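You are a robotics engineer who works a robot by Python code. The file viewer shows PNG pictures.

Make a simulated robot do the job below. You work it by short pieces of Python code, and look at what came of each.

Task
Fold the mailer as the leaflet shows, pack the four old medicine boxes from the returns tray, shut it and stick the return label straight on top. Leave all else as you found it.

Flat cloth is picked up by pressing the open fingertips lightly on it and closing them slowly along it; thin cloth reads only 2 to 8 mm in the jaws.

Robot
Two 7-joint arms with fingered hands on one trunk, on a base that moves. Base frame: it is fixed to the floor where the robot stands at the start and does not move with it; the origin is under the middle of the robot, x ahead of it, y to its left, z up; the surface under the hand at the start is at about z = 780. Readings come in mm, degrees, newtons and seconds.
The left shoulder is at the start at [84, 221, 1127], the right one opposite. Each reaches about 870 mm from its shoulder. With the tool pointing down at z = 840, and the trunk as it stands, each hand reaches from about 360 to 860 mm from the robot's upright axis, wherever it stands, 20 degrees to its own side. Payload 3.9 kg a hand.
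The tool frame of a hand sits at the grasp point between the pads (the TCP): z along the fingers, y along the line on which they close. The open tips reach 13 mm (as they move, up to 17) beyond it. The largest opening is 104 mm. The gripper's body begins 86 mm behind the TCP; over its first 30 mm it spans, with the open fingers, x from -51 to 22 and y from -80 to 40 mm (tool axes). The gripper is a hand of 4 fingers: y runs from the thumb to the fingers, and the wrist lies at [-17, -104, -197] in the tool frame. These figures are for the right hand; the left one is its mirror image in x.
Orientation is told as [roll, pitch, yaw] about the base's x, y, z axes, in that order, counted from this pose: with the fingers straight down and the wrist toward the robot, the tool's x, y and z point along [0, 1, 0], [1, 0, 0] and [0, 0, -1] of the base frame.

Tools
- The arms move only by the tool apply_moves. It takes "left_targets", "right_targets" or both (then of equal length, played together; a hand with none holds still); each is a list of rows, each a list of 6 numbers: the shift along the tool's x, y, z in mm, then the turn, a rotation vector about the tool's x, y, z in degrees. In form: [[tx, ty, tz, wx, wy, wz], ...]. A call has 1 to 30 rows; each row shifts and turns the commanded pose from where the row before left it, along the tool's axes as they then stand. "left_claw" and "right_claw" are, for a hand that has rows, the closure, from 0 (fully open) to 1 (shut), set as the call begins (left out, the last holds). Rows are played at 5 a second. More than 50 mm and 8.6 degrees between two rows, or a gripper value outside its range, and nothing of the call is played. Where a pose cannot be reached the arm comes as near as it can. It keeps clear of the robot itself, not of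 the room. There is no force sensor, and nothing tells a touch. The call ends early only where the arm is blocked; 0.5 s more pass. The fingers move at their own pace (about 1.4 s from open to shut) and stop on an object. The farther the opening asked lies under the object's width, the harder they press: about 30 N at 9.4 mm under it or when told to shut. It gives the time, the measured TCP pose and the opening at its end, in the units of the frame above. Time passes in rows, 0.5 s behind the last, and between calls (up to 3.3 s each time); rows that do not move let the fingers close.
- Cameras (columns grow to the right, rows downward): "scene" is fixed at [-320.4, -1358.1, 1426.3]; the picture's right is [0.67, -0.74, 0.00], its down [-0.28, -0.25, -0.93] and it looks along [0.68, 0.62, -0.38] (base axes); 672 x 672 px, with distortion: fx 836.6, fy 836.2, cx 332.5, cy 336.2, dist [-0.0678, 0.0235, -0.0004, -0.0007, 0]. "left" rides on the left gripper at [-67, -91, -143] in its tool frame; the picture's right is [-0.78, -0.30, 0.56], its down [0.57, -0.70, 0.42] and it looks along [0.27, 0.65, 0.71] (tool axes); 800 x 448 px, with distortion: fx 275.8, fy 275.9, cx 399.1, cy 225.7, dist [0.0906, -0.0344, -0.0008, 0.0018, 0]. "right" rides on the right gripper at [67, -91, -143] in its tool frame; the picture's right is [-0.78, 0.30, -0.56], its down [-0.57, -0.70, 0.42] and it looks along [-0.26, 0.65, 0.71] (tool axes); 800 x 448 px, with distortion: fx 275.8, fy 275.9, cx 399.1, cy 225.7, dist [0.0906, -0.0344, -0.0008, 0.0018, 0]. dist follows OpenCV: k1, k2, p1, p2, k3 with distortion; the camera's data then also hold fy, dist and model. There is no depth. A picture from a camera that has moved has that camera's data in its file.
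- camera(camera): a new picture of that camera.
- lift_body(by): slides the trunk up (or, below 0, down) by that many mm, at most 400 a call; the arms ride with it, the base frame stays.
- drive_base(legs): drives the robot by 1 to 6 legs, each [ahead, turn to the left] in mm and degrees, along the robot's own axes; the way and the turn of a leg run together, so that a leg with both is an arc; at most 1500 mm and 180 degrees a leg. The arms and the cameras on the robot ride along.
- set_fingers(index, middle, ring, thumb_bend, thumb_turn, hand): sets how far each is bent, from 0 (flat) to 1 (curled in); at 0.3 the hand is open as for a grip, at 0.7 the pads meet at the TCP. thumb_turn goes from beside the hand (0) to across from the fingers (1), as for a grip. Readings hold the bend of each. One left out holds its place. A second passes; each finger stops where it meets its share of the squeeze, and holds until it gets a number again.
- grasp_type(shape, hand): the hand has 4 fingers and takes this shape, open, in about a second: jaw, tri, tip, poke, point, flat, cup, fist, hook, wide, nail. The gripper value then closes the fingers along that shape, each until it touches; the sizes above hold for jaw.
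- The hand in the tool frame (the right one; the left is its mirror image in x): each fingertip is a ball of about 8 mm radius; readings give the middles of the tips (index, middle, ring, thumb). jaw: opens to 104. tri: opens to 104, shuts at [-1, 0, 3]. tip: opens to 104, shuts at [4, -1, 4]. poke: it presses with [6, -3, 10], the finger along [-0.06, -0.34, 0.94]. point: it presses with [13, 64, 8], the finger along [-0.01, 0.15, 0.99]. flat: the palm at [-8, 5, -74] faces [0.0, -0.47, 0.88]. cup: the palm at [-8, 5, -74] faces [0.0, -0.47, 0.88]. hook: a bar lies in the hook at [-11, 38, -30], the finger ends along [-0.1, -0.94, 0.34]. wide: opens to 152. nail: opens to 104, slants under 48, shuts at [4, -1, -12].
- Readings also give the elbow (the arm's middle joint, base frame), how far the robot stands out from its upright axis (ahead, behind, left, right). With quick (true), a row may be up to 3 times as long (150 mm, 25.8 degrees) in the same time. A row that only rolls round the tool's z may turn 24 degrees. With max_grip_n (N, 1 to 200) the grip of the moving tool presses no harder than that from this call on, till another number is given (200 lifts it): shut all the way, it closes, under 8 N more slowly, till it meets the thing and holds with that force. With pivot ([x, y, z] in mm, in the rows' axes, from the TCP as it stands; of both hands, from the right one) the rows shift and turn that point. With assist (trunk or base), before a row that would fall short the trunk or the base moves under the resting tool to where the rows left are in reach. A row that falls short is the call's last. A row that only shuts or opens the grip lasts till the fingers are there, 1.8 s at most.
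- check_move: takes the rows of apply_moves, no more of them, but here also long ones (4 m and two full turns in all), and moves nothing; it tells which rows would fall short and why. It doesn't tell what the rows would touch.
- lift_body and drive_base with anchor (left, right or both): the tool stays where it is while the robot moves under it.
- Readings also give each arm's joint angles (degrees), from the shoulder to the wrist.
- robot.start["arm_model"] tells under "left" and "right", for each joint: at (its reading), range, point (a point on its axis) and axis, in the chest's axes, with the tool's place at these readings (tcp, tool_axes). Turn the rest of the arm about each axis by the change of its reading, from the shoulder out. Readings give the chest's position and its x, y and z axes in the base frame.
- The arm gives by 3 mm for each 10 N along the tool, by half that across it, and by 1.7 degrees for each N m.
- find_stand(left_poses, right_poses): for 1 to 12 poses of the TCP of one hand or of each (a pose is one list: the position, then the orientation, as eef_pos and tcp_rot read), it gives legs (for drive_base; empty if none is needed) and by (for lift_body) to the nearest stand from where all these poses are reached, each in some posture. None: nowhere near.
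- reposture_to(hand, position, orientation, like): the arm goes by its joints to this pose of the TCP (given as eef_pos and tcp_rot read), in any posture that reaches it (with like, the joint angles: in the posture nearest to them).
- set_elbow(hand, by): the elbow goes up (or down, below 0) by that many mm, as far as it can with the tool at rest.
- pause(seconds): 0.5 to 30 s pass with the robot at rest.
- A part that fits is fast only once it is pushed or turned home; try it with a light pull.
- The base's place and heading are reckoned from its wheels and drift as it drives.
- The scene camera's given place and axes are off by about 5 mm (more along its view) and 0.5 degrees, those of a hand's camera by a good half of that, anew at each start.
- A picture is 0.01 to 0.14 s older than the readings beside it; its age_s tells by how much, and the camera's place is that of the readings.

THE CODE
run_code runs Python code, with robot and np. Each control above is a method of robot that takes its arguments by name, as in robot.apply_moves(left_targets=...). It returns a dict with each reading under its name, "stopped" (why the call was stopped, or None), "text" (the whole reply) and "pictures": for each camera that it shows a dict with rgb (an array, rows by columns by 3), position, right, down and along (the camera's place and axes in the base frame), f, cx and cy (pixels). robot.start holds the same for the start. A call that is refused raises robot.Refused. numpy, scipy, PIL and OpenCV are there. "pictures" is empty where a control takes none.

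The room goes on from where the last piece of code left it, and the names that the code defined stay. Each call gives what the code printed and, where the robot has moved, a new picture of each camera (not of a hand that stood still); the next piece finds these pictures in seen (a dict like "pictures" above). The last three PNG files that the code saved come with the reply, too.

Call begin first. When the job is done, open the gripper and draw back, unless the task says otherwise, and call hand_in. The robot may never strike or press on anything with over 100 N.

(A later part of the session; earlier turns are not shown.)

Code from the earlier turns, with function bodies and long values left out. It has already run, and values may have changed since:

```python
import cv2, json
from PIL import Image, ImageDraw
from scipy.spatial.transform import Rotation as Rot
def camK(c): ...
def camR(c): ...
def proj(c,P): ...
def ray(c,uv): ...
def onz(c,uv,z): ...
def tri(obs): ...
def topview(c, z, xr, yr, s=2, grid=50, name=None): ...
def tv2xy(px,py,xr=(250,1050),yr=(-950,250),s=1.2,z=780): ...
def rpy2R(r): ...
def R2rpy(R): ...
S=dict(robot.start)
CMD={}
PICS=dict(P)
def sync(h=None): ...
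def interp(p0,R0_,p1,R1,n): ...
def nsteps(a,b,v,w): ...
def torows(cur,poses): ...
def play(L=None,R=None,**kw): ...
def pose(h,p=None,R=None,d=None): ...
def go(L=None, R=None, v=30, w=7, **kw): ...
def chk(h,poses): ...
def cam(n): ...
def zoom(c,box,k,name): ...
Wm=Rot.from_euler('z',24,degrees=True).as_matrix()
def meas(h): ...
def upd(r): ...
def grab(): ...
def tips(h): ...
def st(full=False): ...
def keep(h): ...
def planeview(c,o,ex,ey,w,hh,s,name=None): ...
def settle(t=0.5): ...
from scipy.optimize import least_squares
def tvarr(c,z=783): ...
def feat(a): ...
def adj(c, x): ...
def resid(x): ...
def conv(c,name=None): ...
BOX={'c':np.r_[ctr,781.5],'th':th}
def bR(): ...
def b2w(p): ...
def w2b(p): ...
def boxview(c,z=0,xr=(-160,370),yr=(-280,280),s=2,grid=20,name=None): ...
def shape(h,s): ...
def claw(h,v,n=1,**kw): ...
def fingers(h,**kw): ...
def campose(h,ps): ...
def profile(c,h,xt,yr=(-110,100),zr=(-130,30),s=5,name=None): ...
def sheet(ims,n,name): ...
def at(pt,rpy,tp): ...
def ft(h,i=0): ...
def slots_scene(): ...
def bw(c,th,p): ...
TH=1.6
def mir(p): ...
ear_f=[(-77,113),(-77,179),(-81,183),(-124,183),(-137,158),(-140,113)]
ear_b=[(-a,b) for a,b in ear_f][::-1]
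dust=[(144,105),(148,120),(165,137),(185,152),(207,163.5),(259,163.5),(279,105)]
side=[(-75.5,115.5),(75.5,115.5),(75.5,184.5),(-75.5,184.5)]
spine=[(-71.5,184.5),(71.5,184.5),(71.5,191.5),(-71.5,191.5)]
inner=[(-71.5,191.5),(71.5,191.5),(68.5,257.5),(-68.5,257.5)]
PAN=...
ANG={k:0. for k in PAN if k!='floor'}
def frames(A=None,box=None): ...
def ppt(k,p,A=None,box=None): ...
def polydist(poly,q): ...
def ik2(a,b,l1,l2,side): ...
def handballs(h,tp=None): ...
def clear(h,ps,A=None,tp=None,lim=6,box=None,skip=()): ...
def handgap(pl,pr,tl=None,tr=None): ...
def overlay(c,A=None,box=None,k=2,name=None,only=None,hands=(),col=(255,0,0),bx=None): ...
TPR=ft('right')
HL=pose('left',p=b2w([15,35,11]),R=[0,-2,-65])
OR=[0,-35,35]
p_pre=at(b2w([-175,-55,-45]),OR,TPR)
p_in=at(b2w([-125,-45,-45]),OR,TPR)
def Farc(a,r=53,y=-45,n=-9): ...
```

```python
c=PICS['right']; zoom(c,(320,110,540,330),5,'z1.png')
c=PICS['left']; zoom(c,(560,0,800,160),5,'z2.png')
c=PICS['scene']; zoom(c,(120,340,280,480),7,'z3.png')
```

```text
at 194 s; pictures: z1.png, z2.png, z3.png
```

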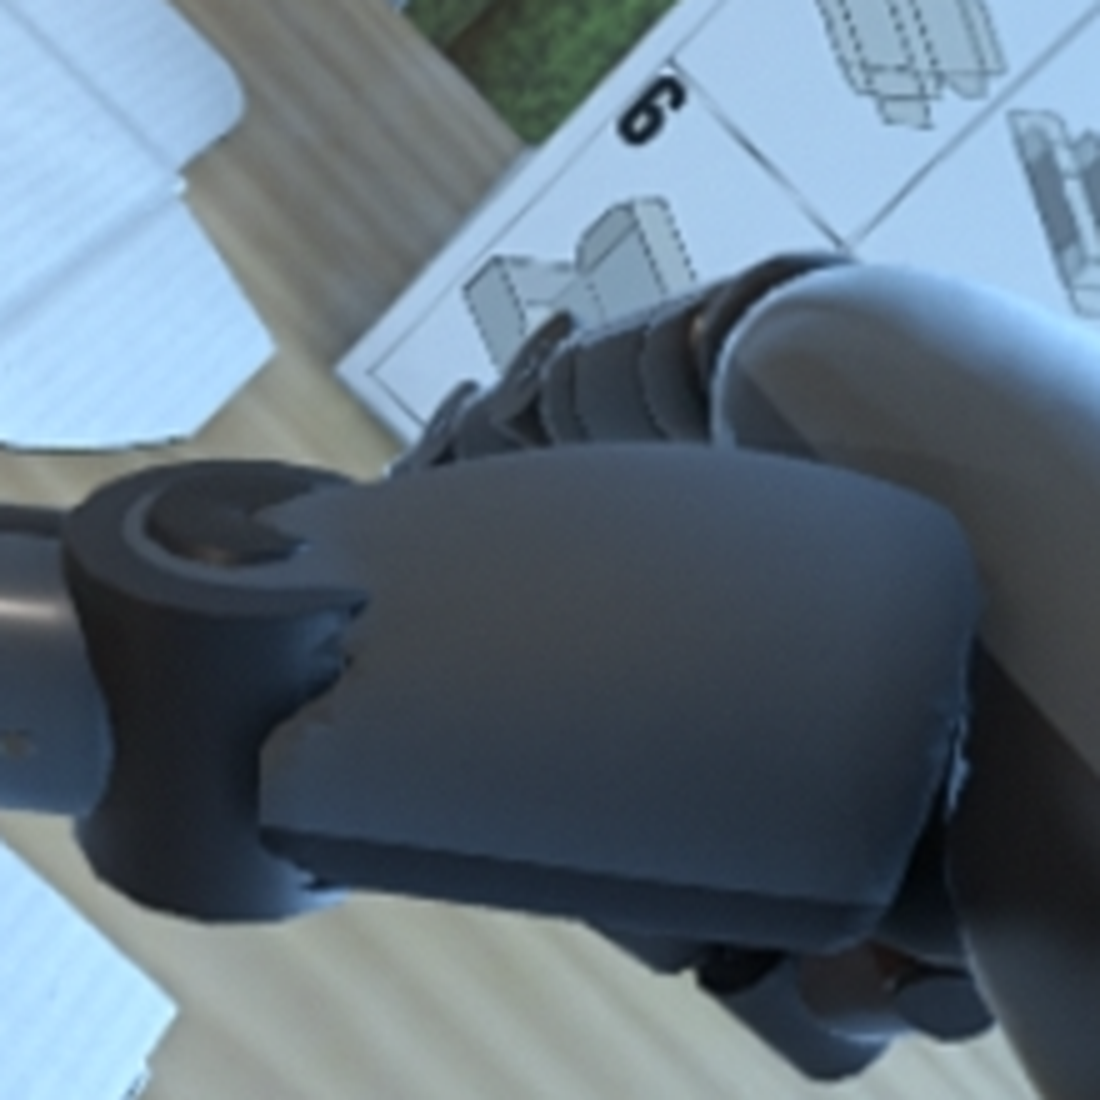

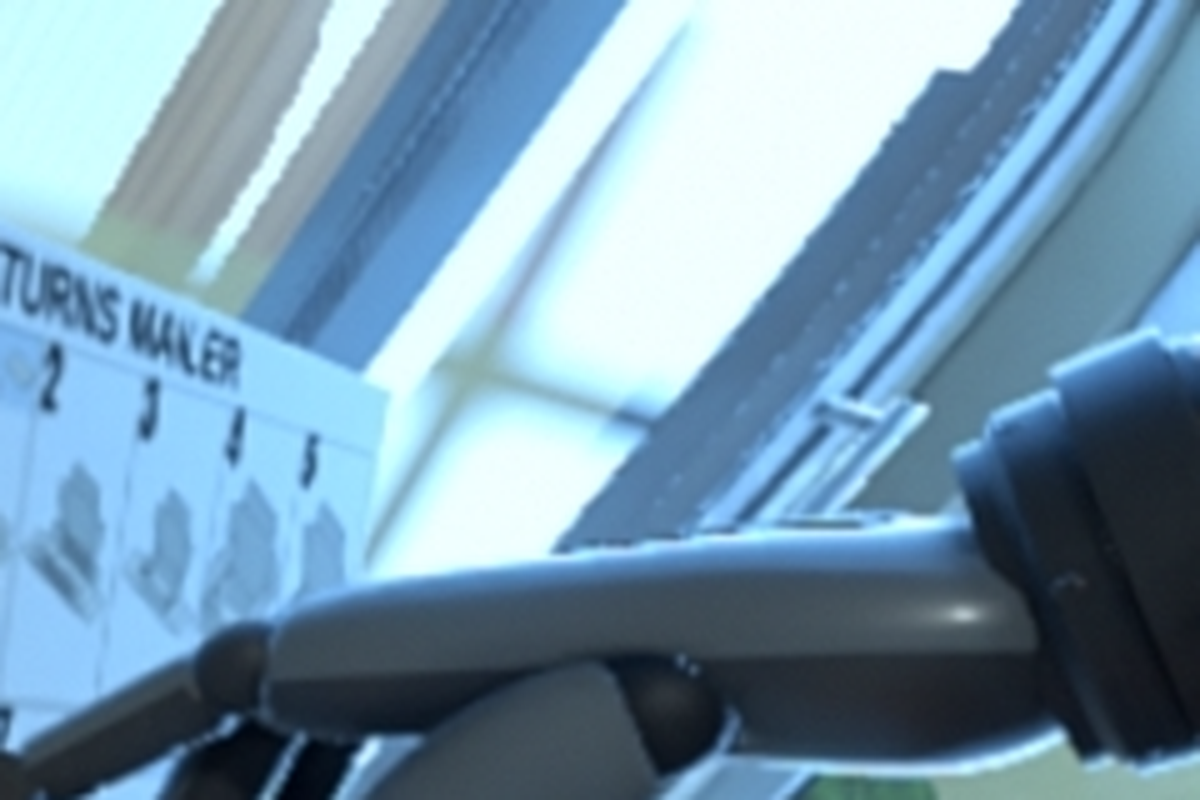

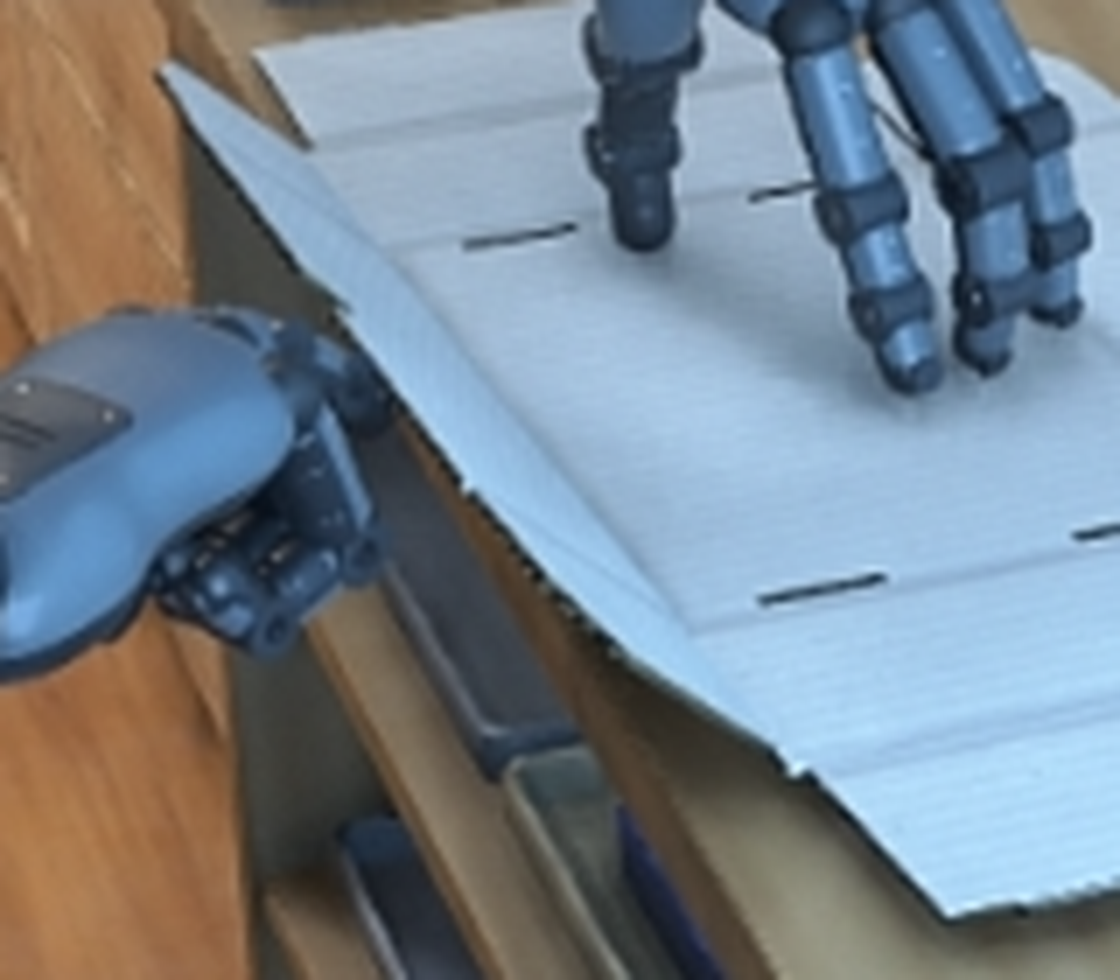

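```python
grab(); c=PICS['right']; zoom(c,(320,110,540,330),4,'z1.png')
go(R=[at(Farc(a),OR,TPR) for a in [45,30,15,0]],v=8)
go(R=pose('right',d=[-25,0,-10]),v=10); st(True)
overlay(cam('scene'),{'F':20},box=(100,280,360,500),k=4,name='o1.png')
boxview(cam('left'),xr=(-160,160),yr=(-270,130),s=2.5,name='o2.png')
```

```text
left [629.6 -75.9 794. ] [  0.3  -1.5 -65.1] err [-0.4 -2.   4.5] [ 0.6 -0.1 -0.1] w 91.9 jaw [0.3, 0.3, 0.3, 0.4, 0.97]
   joints [29.9, 30.3, -42.7, 94.9, 55.6, -58.9, -21.7] elbow [306.5 224.5 991.5] 
   tips [[643.8, -134.6, 793.1], [664.4, -126.5, 792.0], [686.3, -114.6, 794.8], [605.7, -25.7, 791.3]]
right [ 428.1 -196.5  727.6] [  0.  -35.   35.2] err [-0.3 -0.9  1.2] [ 0.  -0.   0.2] w 0.1 point [0.29, 1.0, 1.0, 1.0, 0.87]
   joints [-10.5, 55.2, -51.8, 103.8, -115.0, -22.0, 148.4] elbow [ 117.7 -561.5 1019.7] 
   tips [[463.0, -155.8, 764.0], [403.6, -227.1, 769.1], [410.8, -245.8, 771.2], [424.7, -175.2, 766.6]]
t 199.1 base [16.0, -131.4, -23.0] chest [  68.9 -114.8 1202.8] stopped None
at 201 s; pictures: scene, right, z1.png, o1.png, o2.png
```

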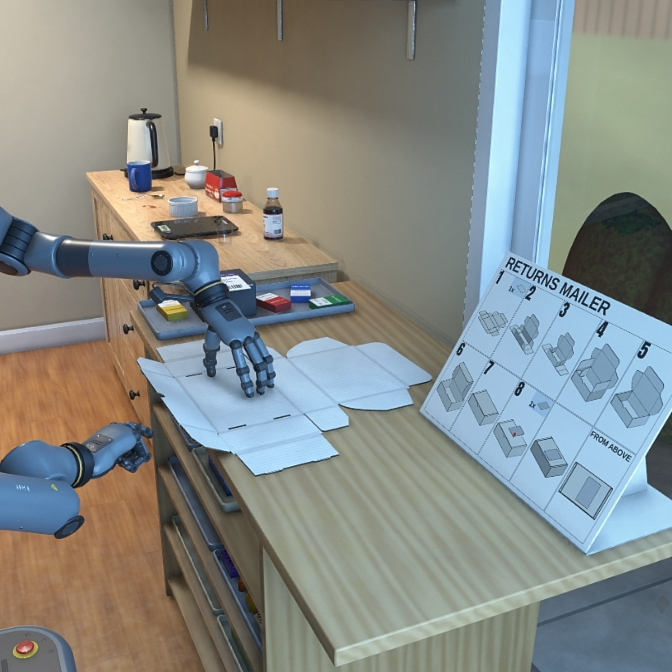

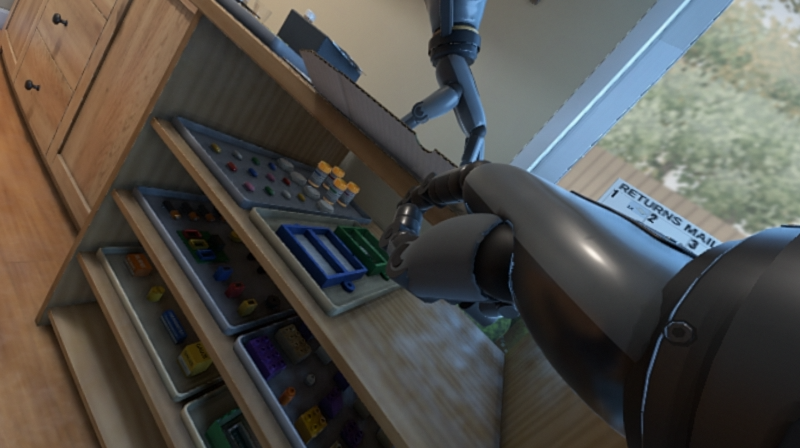

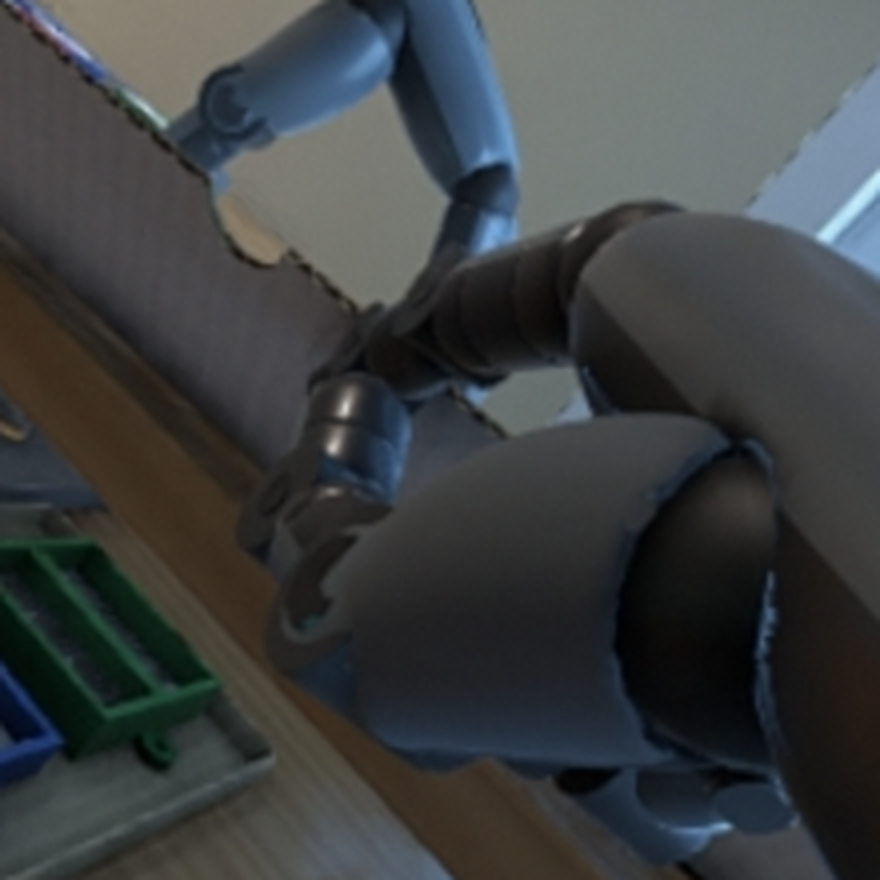

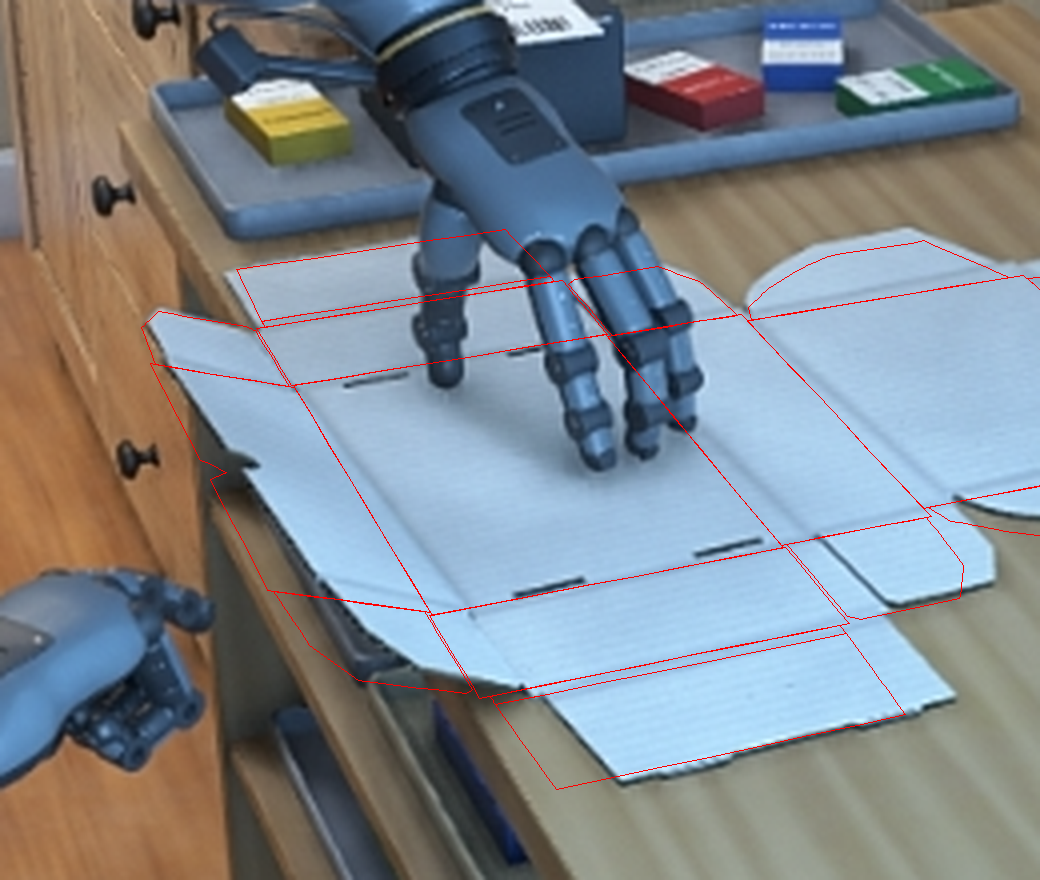

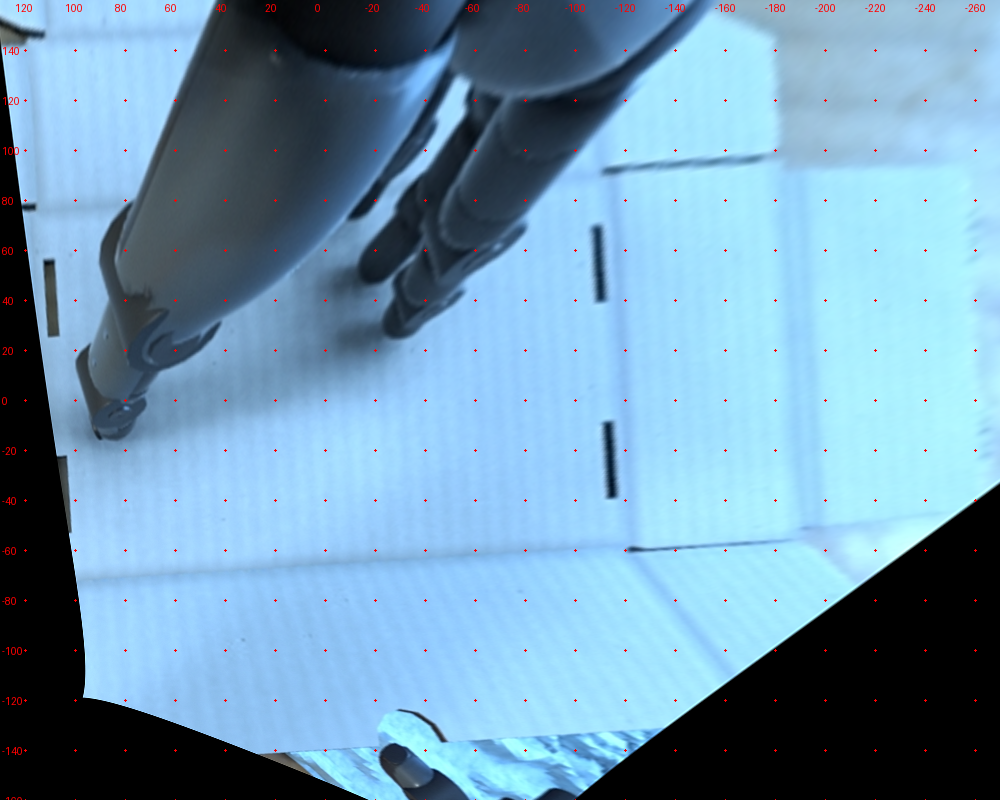

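```python
def edge_samples(step=6):
    E=[]
    for k,(par,poly,hp,od) in PAN.items():
        P_=np.array(poly,float)
        for a,b in zip(P_,np.roll(P_,-1,0)):
            mid=(a+b)/2; L=np.linalg.norm(b-a)
            if L<8: continue
            d=(b-a)/L
            for s in np.arange(3,L-2,step):
                q=a+d*s; hinge=False
                for k2,(par2,poly2,hp2,od2) in PAN.items():
                    if k2!=k and (par2==k or par==k2) and polydist(poly2,np.r_[q,0][None])[0]<0.3: hinge=True
                if not hinge: E.append((k,q,d))
    for sx in [1,-1]:
        for sy in [1,-1]:
            for xx in [27,33,39,45,51]:
                for yy in [106.8,111.2]: E.append(('floor',np.array([xx*sx,yy*sy]),np.array([1.,0])))
            for yy in [108,109,110]:
                for xx in [24,54]: E.append(('floor',np.array([xx*sx,yy*sy]),np.array([0,1.])))
    return E
ES=edge_samples(); EK=np.array([e[0] for e in ES]); EP=np.array([[*e[1],0] for e in ES]); ED=np.array([[*e[2],0] for e in ES])
def epts(A,bx):
    Fm=frames(A,bx); Pw=np.zeros_like(EP); Dw=np.zeros_like(EP)
    for k,(R,t) in Fm.items():
        m=EK==k; Pw[m]=EP[m]@R.T+t; Dw[m]=ED[m]@R.T
    return Pw,Dw,Fm
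def visible(c,Pw,Fm):
    o=c['position']; v=Pw-o; L=np.linalg.norm(v,axis=1); u=v/L[:,None]; ok=np.ones(len(Pw),bool)
    for k,(R,t) in Fm.items():
        ol=(o-t)@R; ul=u@R; s=-ol[2]/(ul[:,2]+1e-12); q=ol+ul*s[:,None]; q[:,2]=0
        ok&=~((s>0)&(s<L-5)&(polydist(PAN[k][1],q)<0.01)&(EK!=k))
    for h in ['left','right']:
        C,N=handballs(h); p,R=meas(h); Wp=p+C[:,:3]@R.T; rad=C[:,3].copy()
        wr=p+R@np.array([-17*(1 if h=='right' else -1),-104,-197]); el=Wm@np.array(S[h+'_elbow'])
        Wp=np.r_[Wp,np.linspace(wr,el,12)]; rad=np.r_[rad,np.full(12,48)]
        w=Wp-o; m=np.linalg.norm(w,axis=1)>rad+8; w=w[m]; rad=rad[m]
        s=u@w.T; d2=(w*w).sum(1)[None]-s*s
        ok&=~((d2<(rad[None]+3)**2)&(s>0)&(s<L[:,None])).any(1)
    return ok
from scipy.ndimage import map_coordinates
def fit(cs,free=('pose',),A=None,ranges=(10,6,4,2.5,2),use=None,commit=True,quiet=False):
    A={**ANG,**(A or {})}; an=[f for f in free if f!='pose']; bx=dict(BOX)
    def unpack(x):
        b={'c':np.array([x[0],x[1],BOX['c'][2]]),'th':x[2]} if 'pose' in free else bx
        return {**A,**dict(zip(an,x[3:]))},b
    x=np.r_[BOX['c'][:2],BOX['th'],[A[k] for k in an]]; x00=x.copy()
    G=[cv2.GaussianBlur(c['rgb'].astype(np.float32),(0,0),0.7) for c in cs]
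    for rg in ranges:
        Pw,Dw,Fm=epts(*unpack(x)); M=[]
        for c,g in zip(cs,G):
            uv=proj(c,Pw); uv2=proj(c,Pw+Dw); t=uv2-uv; t/=np.linalg.norm(t,axis=1,keepdims=True)+1e-9; n=np.c_[-t[:,1],t[:,0]]
            H,W_=g.shape[:2]; ok=visible(c,Pw,Fm)&np.isfinite(uv).all(1)&np.isfinite(n).all(1)
            ok&=(np.nan_to_num(uv)>4).all(1)&(np.nan_to_num(uv)<[W_-5,H-5]).all(1)
            if use is not None: ok&=np.isin(EK,use)
            idx=np.where(ok)[0]
            if not len(idx): continue
            sc=np.clip(c['f']/np.linalg.norm(Pw[idx]-c['position'],axis=1),0.6,2.5)
            ss=np.linspace(-1,1,33)[None]*np.maximum(rg*sc,1.6)[:,None]
            def samp(off):
                q=uv[idx,None]+n[idx,None]*(ss+off)[...,None]
                return np.stack([sum(map_coordinates(g[...,ch],[q[...,1]+j*t[idx,None,1],q[...,0]+j*t[idx,None,0]],order=1,mode='nearest') for j in (-1.5,0,1.5))/3 for ch in range(3)],-1)
            gr=np.linalg.norm(samp(0.7)-samp(-0.7),axis=-1); w_=gr*(1-0.4*np.linspace(-1,1,33)**2)
            j=w_.argmax(1); good=(gr[np.arange(len(idx)),j]>9)&(j>0)&(j<32)
            M.append((c,idx[good],(uv[idx]+n[idx]*ss[np.arange(len(idx)),j][:,None])[good],n[idx][good],sc[good]))
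        def res(x):
            Pw=epts(*unpack(x))[0]
            return np.nan_to_num(np.concatenate([((proj(c,Pw[i])-q)*n).sum(1)/np.maximum(sc,1) for c,i,q,n,sc in M]+[(x-x00)*0.02]))
        so=least_squares(res,x,loss='cauchy',f_scale=max(rg/4,0.7),diff_step=None,x_scale=1.0); x=so.x
    A2,b2=unpack(x)
    cnt={k:int(sum((EK[i]==k).sum() for c,i,*_ in M)) for k in an}
    if not quiet: print('fit',b2['c'],round(b2['th'],2),{k:round(A2[k],1) for k in an},'n',sum(len(m[1]) for m in M),cnt,'med',round(float(np.median(np.abs(so.fun))),2))
    if commit: ANG.update(A2); BOX.update(b2)
    return A2,b2
def cams(*n): return [cam(k) for k in (n or ('scene','left','right'))]
BOX['c']=np.array([623.5,-111,781.5]); BOX['th']=4.3
cs=cams(); fit(cs,('pose','F'),{'F':22})
sheet([overlay(cs[0],box=(100,300,460,500),k=3.3),overlay(cs[1],k=1.5)],1,'o.png')
```

```text
fit [ 624.  -110.1  781.5] 4.09 {'F': np.float64(25.9)} n 645 {'F': 79} med 0.41
at 204 s; pictures: o.png
```

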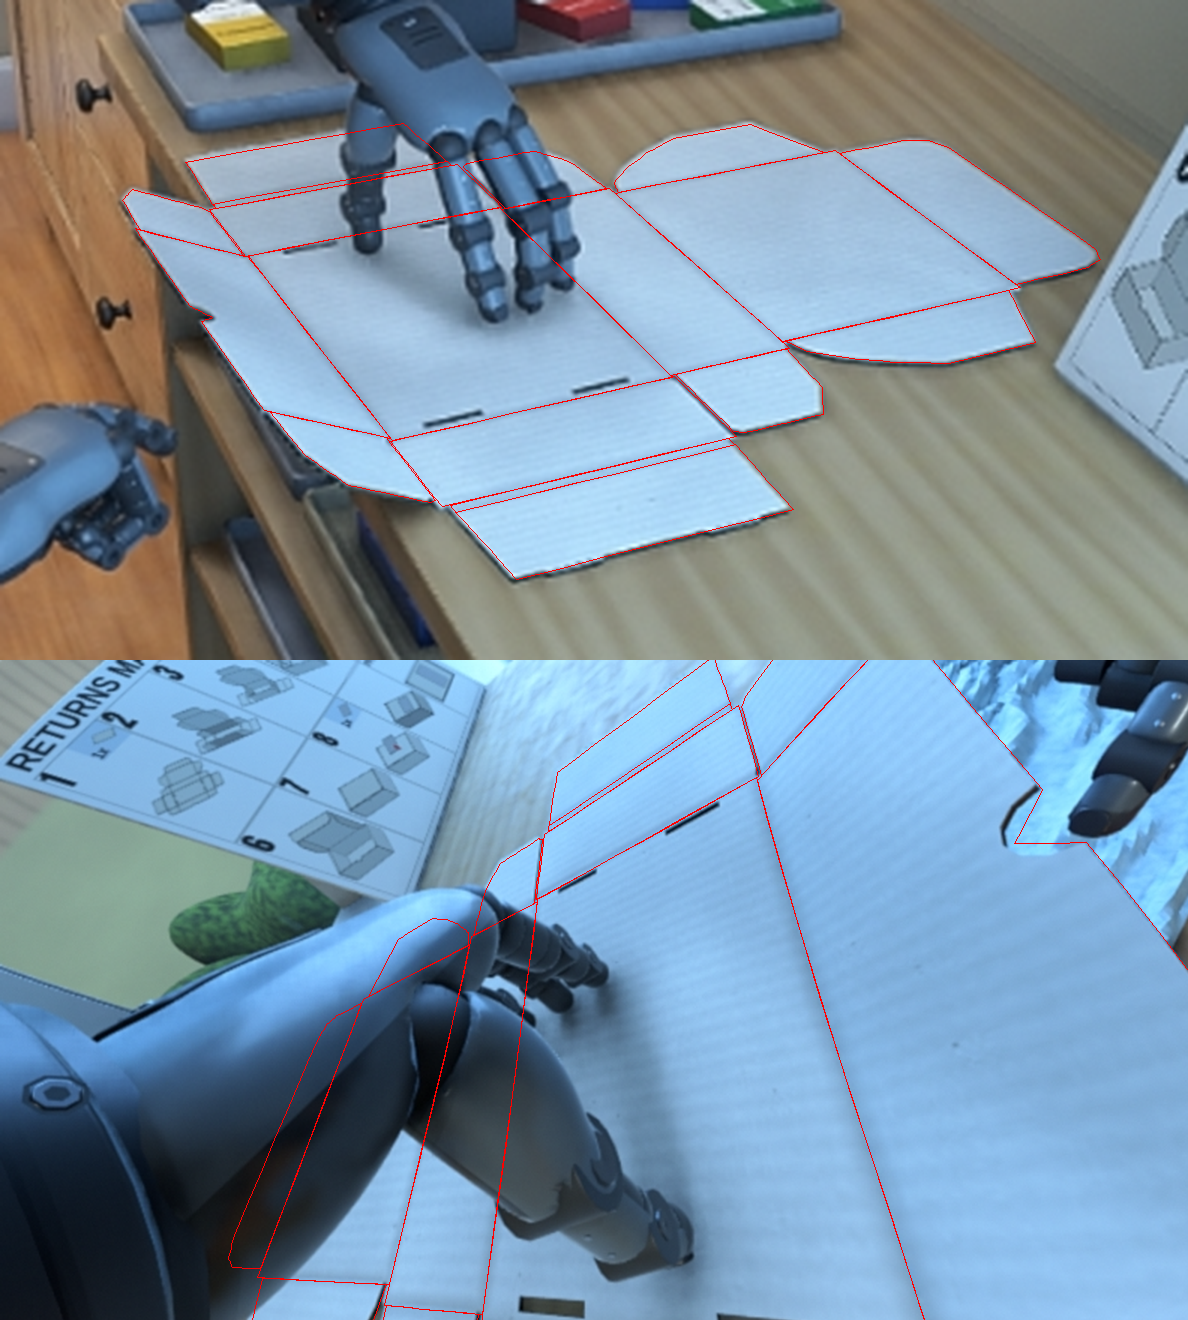

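```python
go(L=pose('left',d=[0,0,20]),v=10)
HL=(b2w([-20,15,11]),rpy2R([0,1,-82]))
go(L=(HL[0]+[0,0,15],HL[1]),v=20)
fingers('right',index=0.1); settle(1.0); TPR=ft('right'); print(TPR)
go(L=(HL[0]+[0,0,-6],HL[1]),v=4); st(True)
OR=[0,-22,30]
for a in [10,30,60,90,115]:
    p_=at(Farc(a,r=55,y=-35),OR,TPR); print(a,clear('right',p_,{'F':max(a,26)},lim=10),clear('left',CMD['left'],{'F':a},lim=15),handgap(CMD['left'],p_))
go(R=at(Farc(0,r=75,y=-35),OR,TPR),v=15)
go(R=[at(Farc(a,r=55,y=-35),OR,TPR) for a in range(5,91,5)],v=8); st(True)
cs=cams(); fit(cs,('pose','F'),{'F':88})
sheet([overlay(cs[0],box=(100,300,460,500),k=3.3),overlay(cs[1],k=1.5)],1,'o.png')
```

```text
[ 14.9  84.1 -13.8]
left [600.2 -96.7 793.5] [  0.7  -0.3 -82. ] err [-2.8 -0.1  7. ] [-1.2 -0.9 -0. ] w 102.7 jaw [0.3, 0.31, 0.3, 0.34, 0.97]
   joints [33.6, 29.8, -45.6, 94.0, 65.5, -63.8, -36.5] elbow [ 320.3  220.3 1003.5] 
   tips [[596.8, -157.0, 791.3], [619.4, -154.1, 790.4], [643.2, -150.3, 793.3], [591.3, -37.2, 791.8]]
right [ 426.1 -195.8  726.9] [ -0.1 -35.1  35.2] err [-2.3 -0.3  0.5] [-0.  -0.1  0.1] w 41.3 fingers [0.09, 1.0, 1.0, 1.0, 0.87]
   joints [-10.5, 55.2, -51.8, 103.8, -115.0, -21.9, 148.4] elbow [ 117.7 -561.5 1019.7] 
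   tips [[467.2, -148.5, 786.5], [401.4, -226.4, 768.3], [408.6, -245.1, 770.4], [422.6, -174.6, 765.9]]
t 211.5 base [15.9, -131.4, -23.0] chest [  67.5 -113.7 1201.9] stopped None
10 {'F': ('i2', 1.0)} {'floor': ('m3', -7.5), 'table': ('m3', -6.0)} (87.0, 'i3', 'i3')
30 {'F': ('i2', -8.7)} {'floor': ('m3', -7.5), 'table': ('m3', -6.0)} (82.8, 'i2', 'i3')
60 {'F': ('i2', -2.8)} {'floor': ('m3', -7.5), 'table': ('m3', -6.0)} (64.6, 'i1', 'i3')
90 {'F': ('i3', 0.2)} {'floor': ('m3', -7.5), 'table': ('m3', -6.0)} (37.7, 'i1', 'i3')
115 {'F': ('i3', 0.2)} {'floor': ('m3', -7.5), 'F': ('t1', 6.9), 'table': ('m3', -6.0)} (13.7, 'i1', 'i3')
left [603.3 -98.4 793.2] [  0.8  -0.5 -81.7] err [ 0.3 -1.9  6.7] [-1.4 -1.   0.3] w 104.0 jaw [0.3, 0.29, 0.3, 0.3, 0.97]
   joints [33.6, 29.6, -45.5, 93.9, 65.3, -63.5, -36.4] elbow [ 321.5  220.8 1003.9] 
   tips [[600.2, -158.7, 791.2], [623.3, -156.3, 791.2], [646.6, -151.7, 793.3], [594.0, -39.0, 791.3]]
right [ 484.2 -200.6  789.8] [ -0.3 -22.   30.6] err [-3.4 -0.3 -1.6] [-0.2 -0.1  0.5] w 39.3 fingers [0.11, 1.0, 1.0, 1.0, 0.87]
   joints [-30.0, 12.8, -10.2, 117.9, -136.3, 35.4, 137.2] elbow [  14.3 -391.2  945.1] 
   tips [[538.4, -150.8, 829.5], [466.0, -223.7, 838.7], [472.2, -242.6, 842.0], [489.9, -174.7, 825.6]]
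t 217.0 base [16.0, -131.4, -23.0] chest [  69.  -114.2 1202.4] stopped None
fit [ 626.3 -109.6  781.5] 3.6 {'F': np.float64(87.0)} n 558 {'F': 93} med 0.38
at 217 s; pictures: scene, right, left, o.png
```

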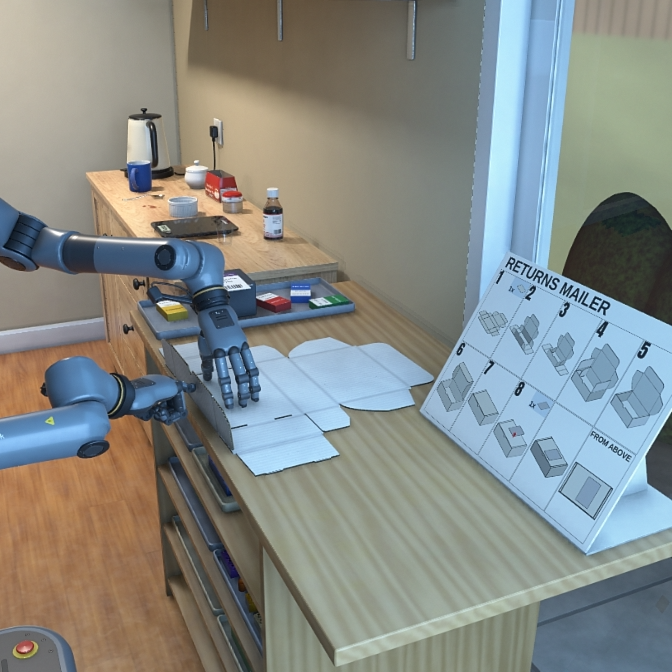

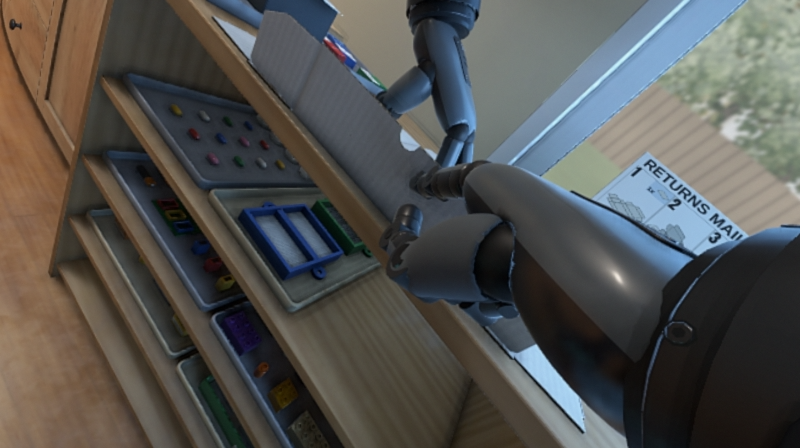

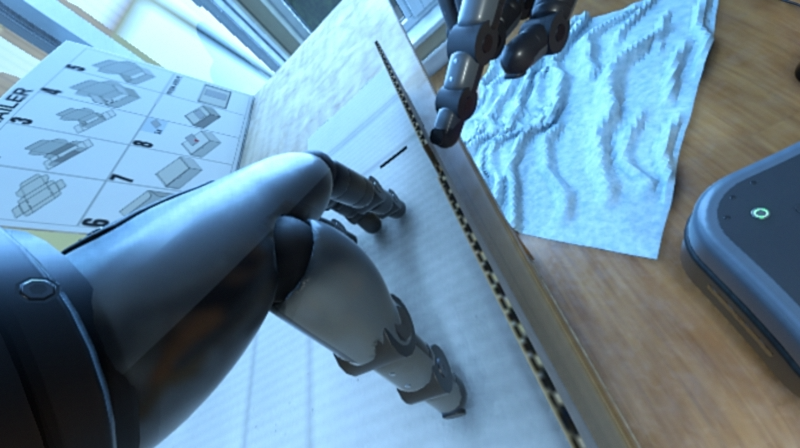

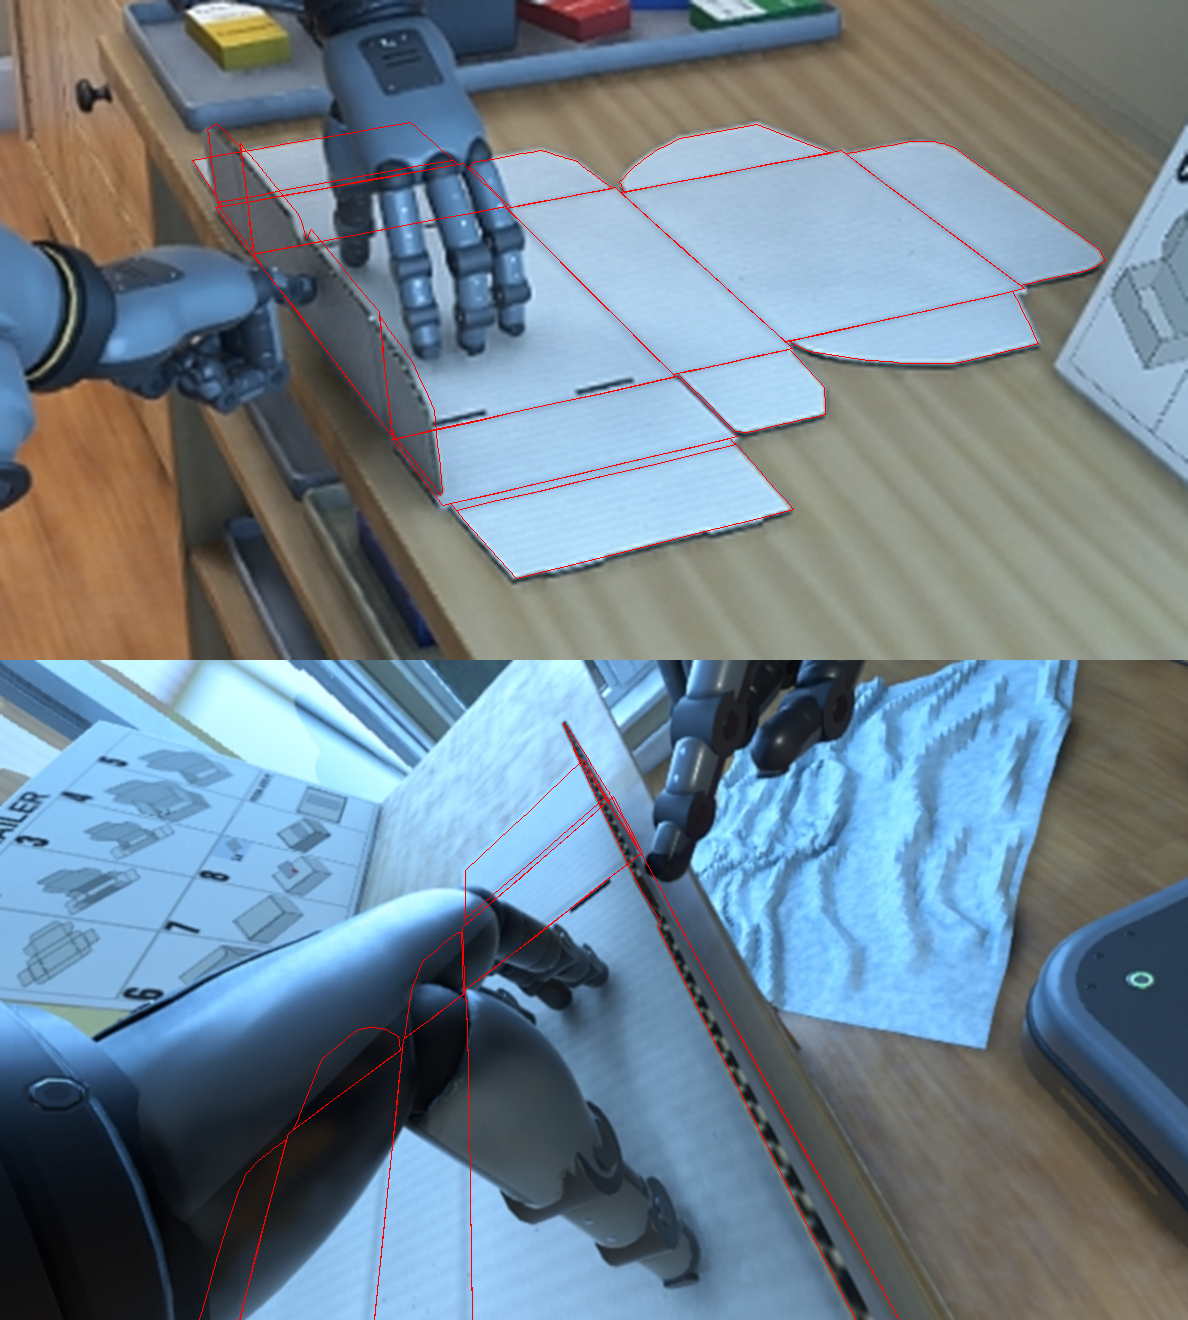

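```python
go(R=[at(Farc(a,r=55,y=-35),OR,TPR) for a in [75,60,45]],v=10)
go(R=pose('right',d=[-15,0,0]))
cs=cams('scene','left'); fit(cs,('pose','F'),{'F':62})
settle(10); cs=cams('scene','left'); fit(cs,('pose','F'))
sheet([overlay(cs[0],box=(100,300,460,500),k=3.3),overlay(cs[1],k=1.5)],1,'o.png')
```

```text
fit [ 626.  -108.6  781.5] 3.55 {'F': np.float64(59.3)} n 414 {'F': 41} med 0.26
fit [ 627.2 -108.9  781.5] 3.68 {'F': np.float64(50.3)} n 464 {'F': 74} med 0.34
at 230 s; pictures: scene, right, o.png
```

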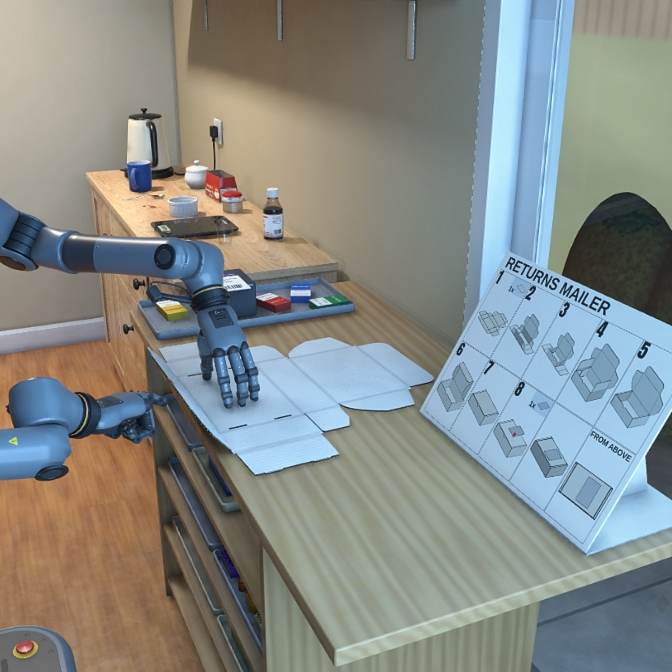

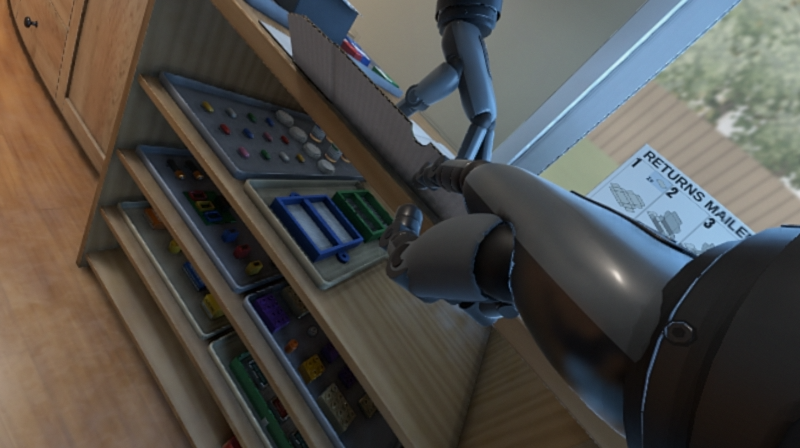

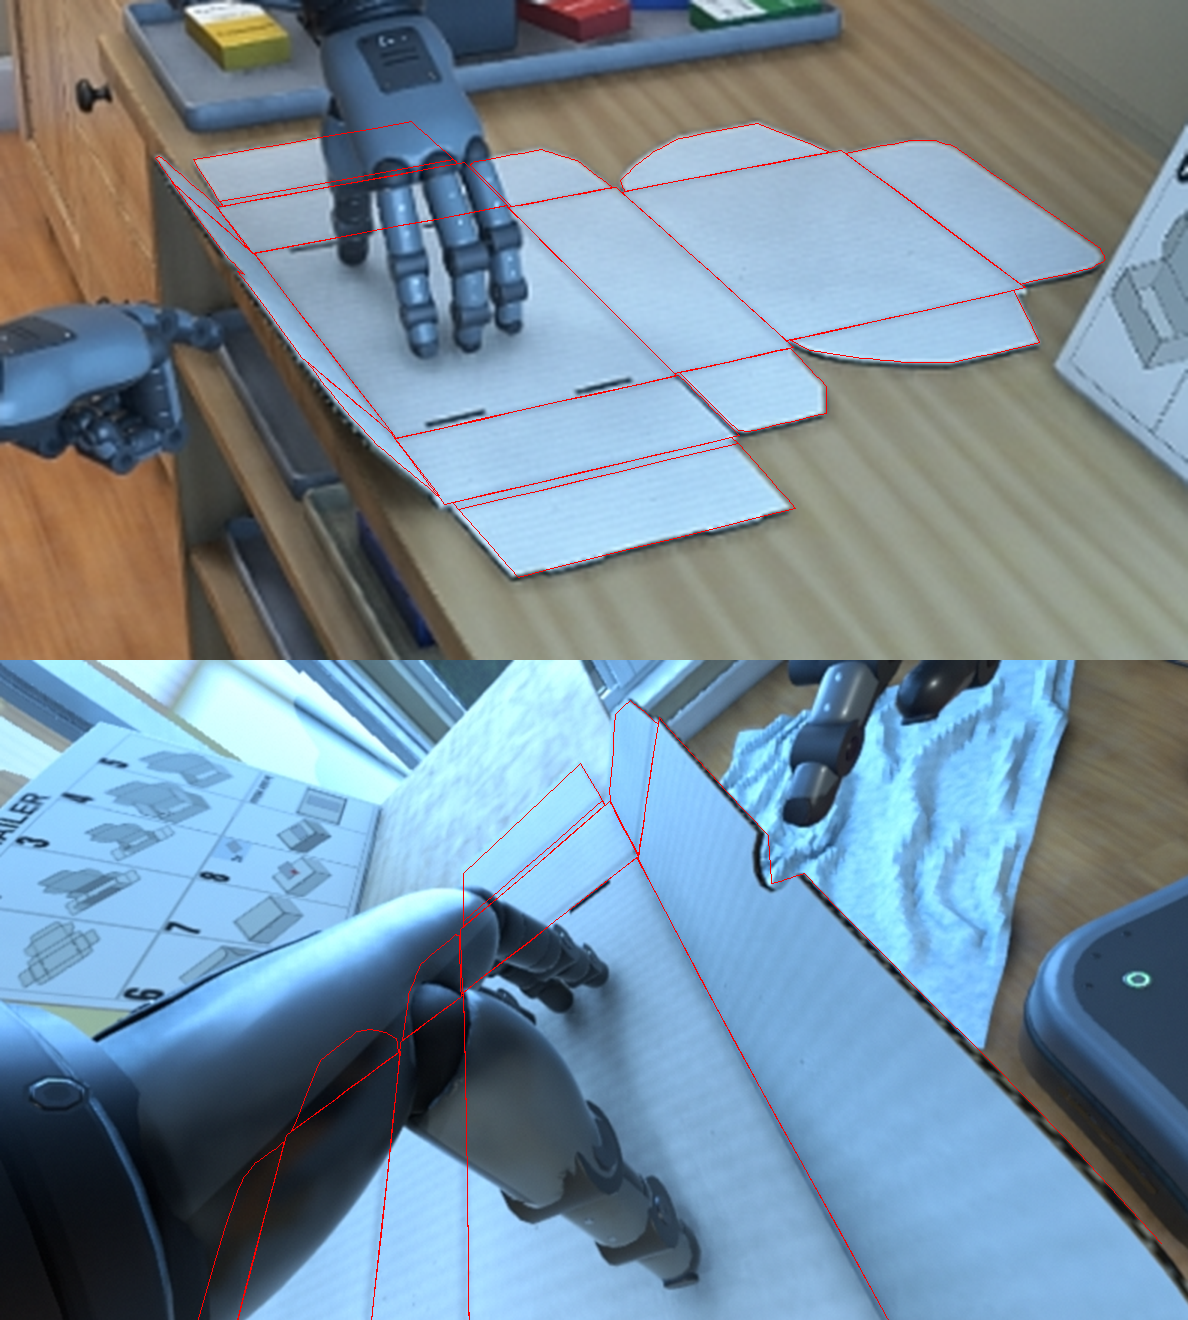

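```python
def hold(h,pt,yaw,press=6,lift=20):
    go(**{h[0].upper():pose(h,d=[0,0,lift])},v=10)
    Hh=(b2w([pt[0],pt[1],11]),rpy2R([0,1,yaw]))
    go(**{h[0].upper():(Hh[0]+[0,0,lift-4],Hh[1])},v=20)
    go(**{h[0].upper():(Hh[0]+[0,0,-press],Hh[1])},v=5)
cs=cams('scene','left'); fit(cs,('pose','F'))
hold('left',(35,15),-85)
for a in [110,125,150]:
    p_=at(Farc(a,r=52,y=-35),OR,TPR); print(a,clear('right',p_,{'F':a},lim=10),clear('left',CMD['left'],{'F':a},lim=15),handgap(CMD['left'],p_))
go(R=[at(Farc(a,r=54,y=-35),OR,TPR) for a in range(45,126,5)],v=8); st()
cs=cams('scene','left'); fit(cs,('pose','F'),{'F':122}); im1=overlay(cs[0],box=(100,300,460,500),k=3.3)
go(R=[at(Farc(a,r=54,y=-35),OR,TPR) for a in range(115,54,-10)],v=10)
cs=cams('scene','left'); fit(cs,('pose','F'),{'F':78},ranges=(15,10,6,4,2.5,2))
settle(5); cs=cams('scene','left'); fit(cs,('pose','F'))
sheet([im1,overlay(cs[0],box=(100,300,460,500),k=3.3),overlay(cs[1],k=1.5)],1,'o.png')
```

```text
fit [ 626.7 -108.8  781.5] 3.54 {'F': np.float64(50.7)} n 456 {'F': 73} med 0.32
110 {'F': ('i3', -0.5)} {'floor': ('m3', -7.6), 'B': ('r3', -4.0), 'table': ('m3', -6.1)} (71.5, 'i1', 'i3')
125 {'F': ('i3', -0.4)} {'floor': ('m3', -7.6), 'B': ('r3', -4.0), 'table': ('m3', -6.1)} (58.6, 'i1', 'i3')
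150 {'F': ('i3', -0.2), 'table': ('t2', 9.9)} {'floor': ('m3', -7.6), 'B': ('r3', -4.0), 'table': ('m3', -6.1)} (41.7, 'i2', 'i3')
left [660.8 -95.1 793.8] [  0.9  -0.7 -84.7] err [ 0.1 -3.4  7.3] [-1.6 -1.   0.3] w 104.0 jaw [0.3, 0.29, 0.3, 0.3, 0.97]
right [ 522.3 -195.5  788.1] [ -0.2 -22.8  30.6] err [-0.2  0.8  2.3] [ 0.2 -0.8  0.5] w 43.7 fingers [0.08, 1.0, 1.0, 1.0, 0.87]
t 237.8 base [16.0, -131.4, -23.0] chest [  66.7 -115.4 1201.8] stopped None
fit [ 627.5 -112.   781.5] 3.74 {'F': np.float64(122.2)} n 445 {'F': 63} med 0.38
fit [ 627.6 -112.1  781.5] 3.93 {'F': np.float64(78.0)} n 493 {'F': 55} med 0.4
fit [ 627.7 -112.1  781.5] 4.0 {'F': np.float64(77.9)} n 489 {'F': 58} med 0.39
at 245 s; pictures: scene, right, left, o.png
```

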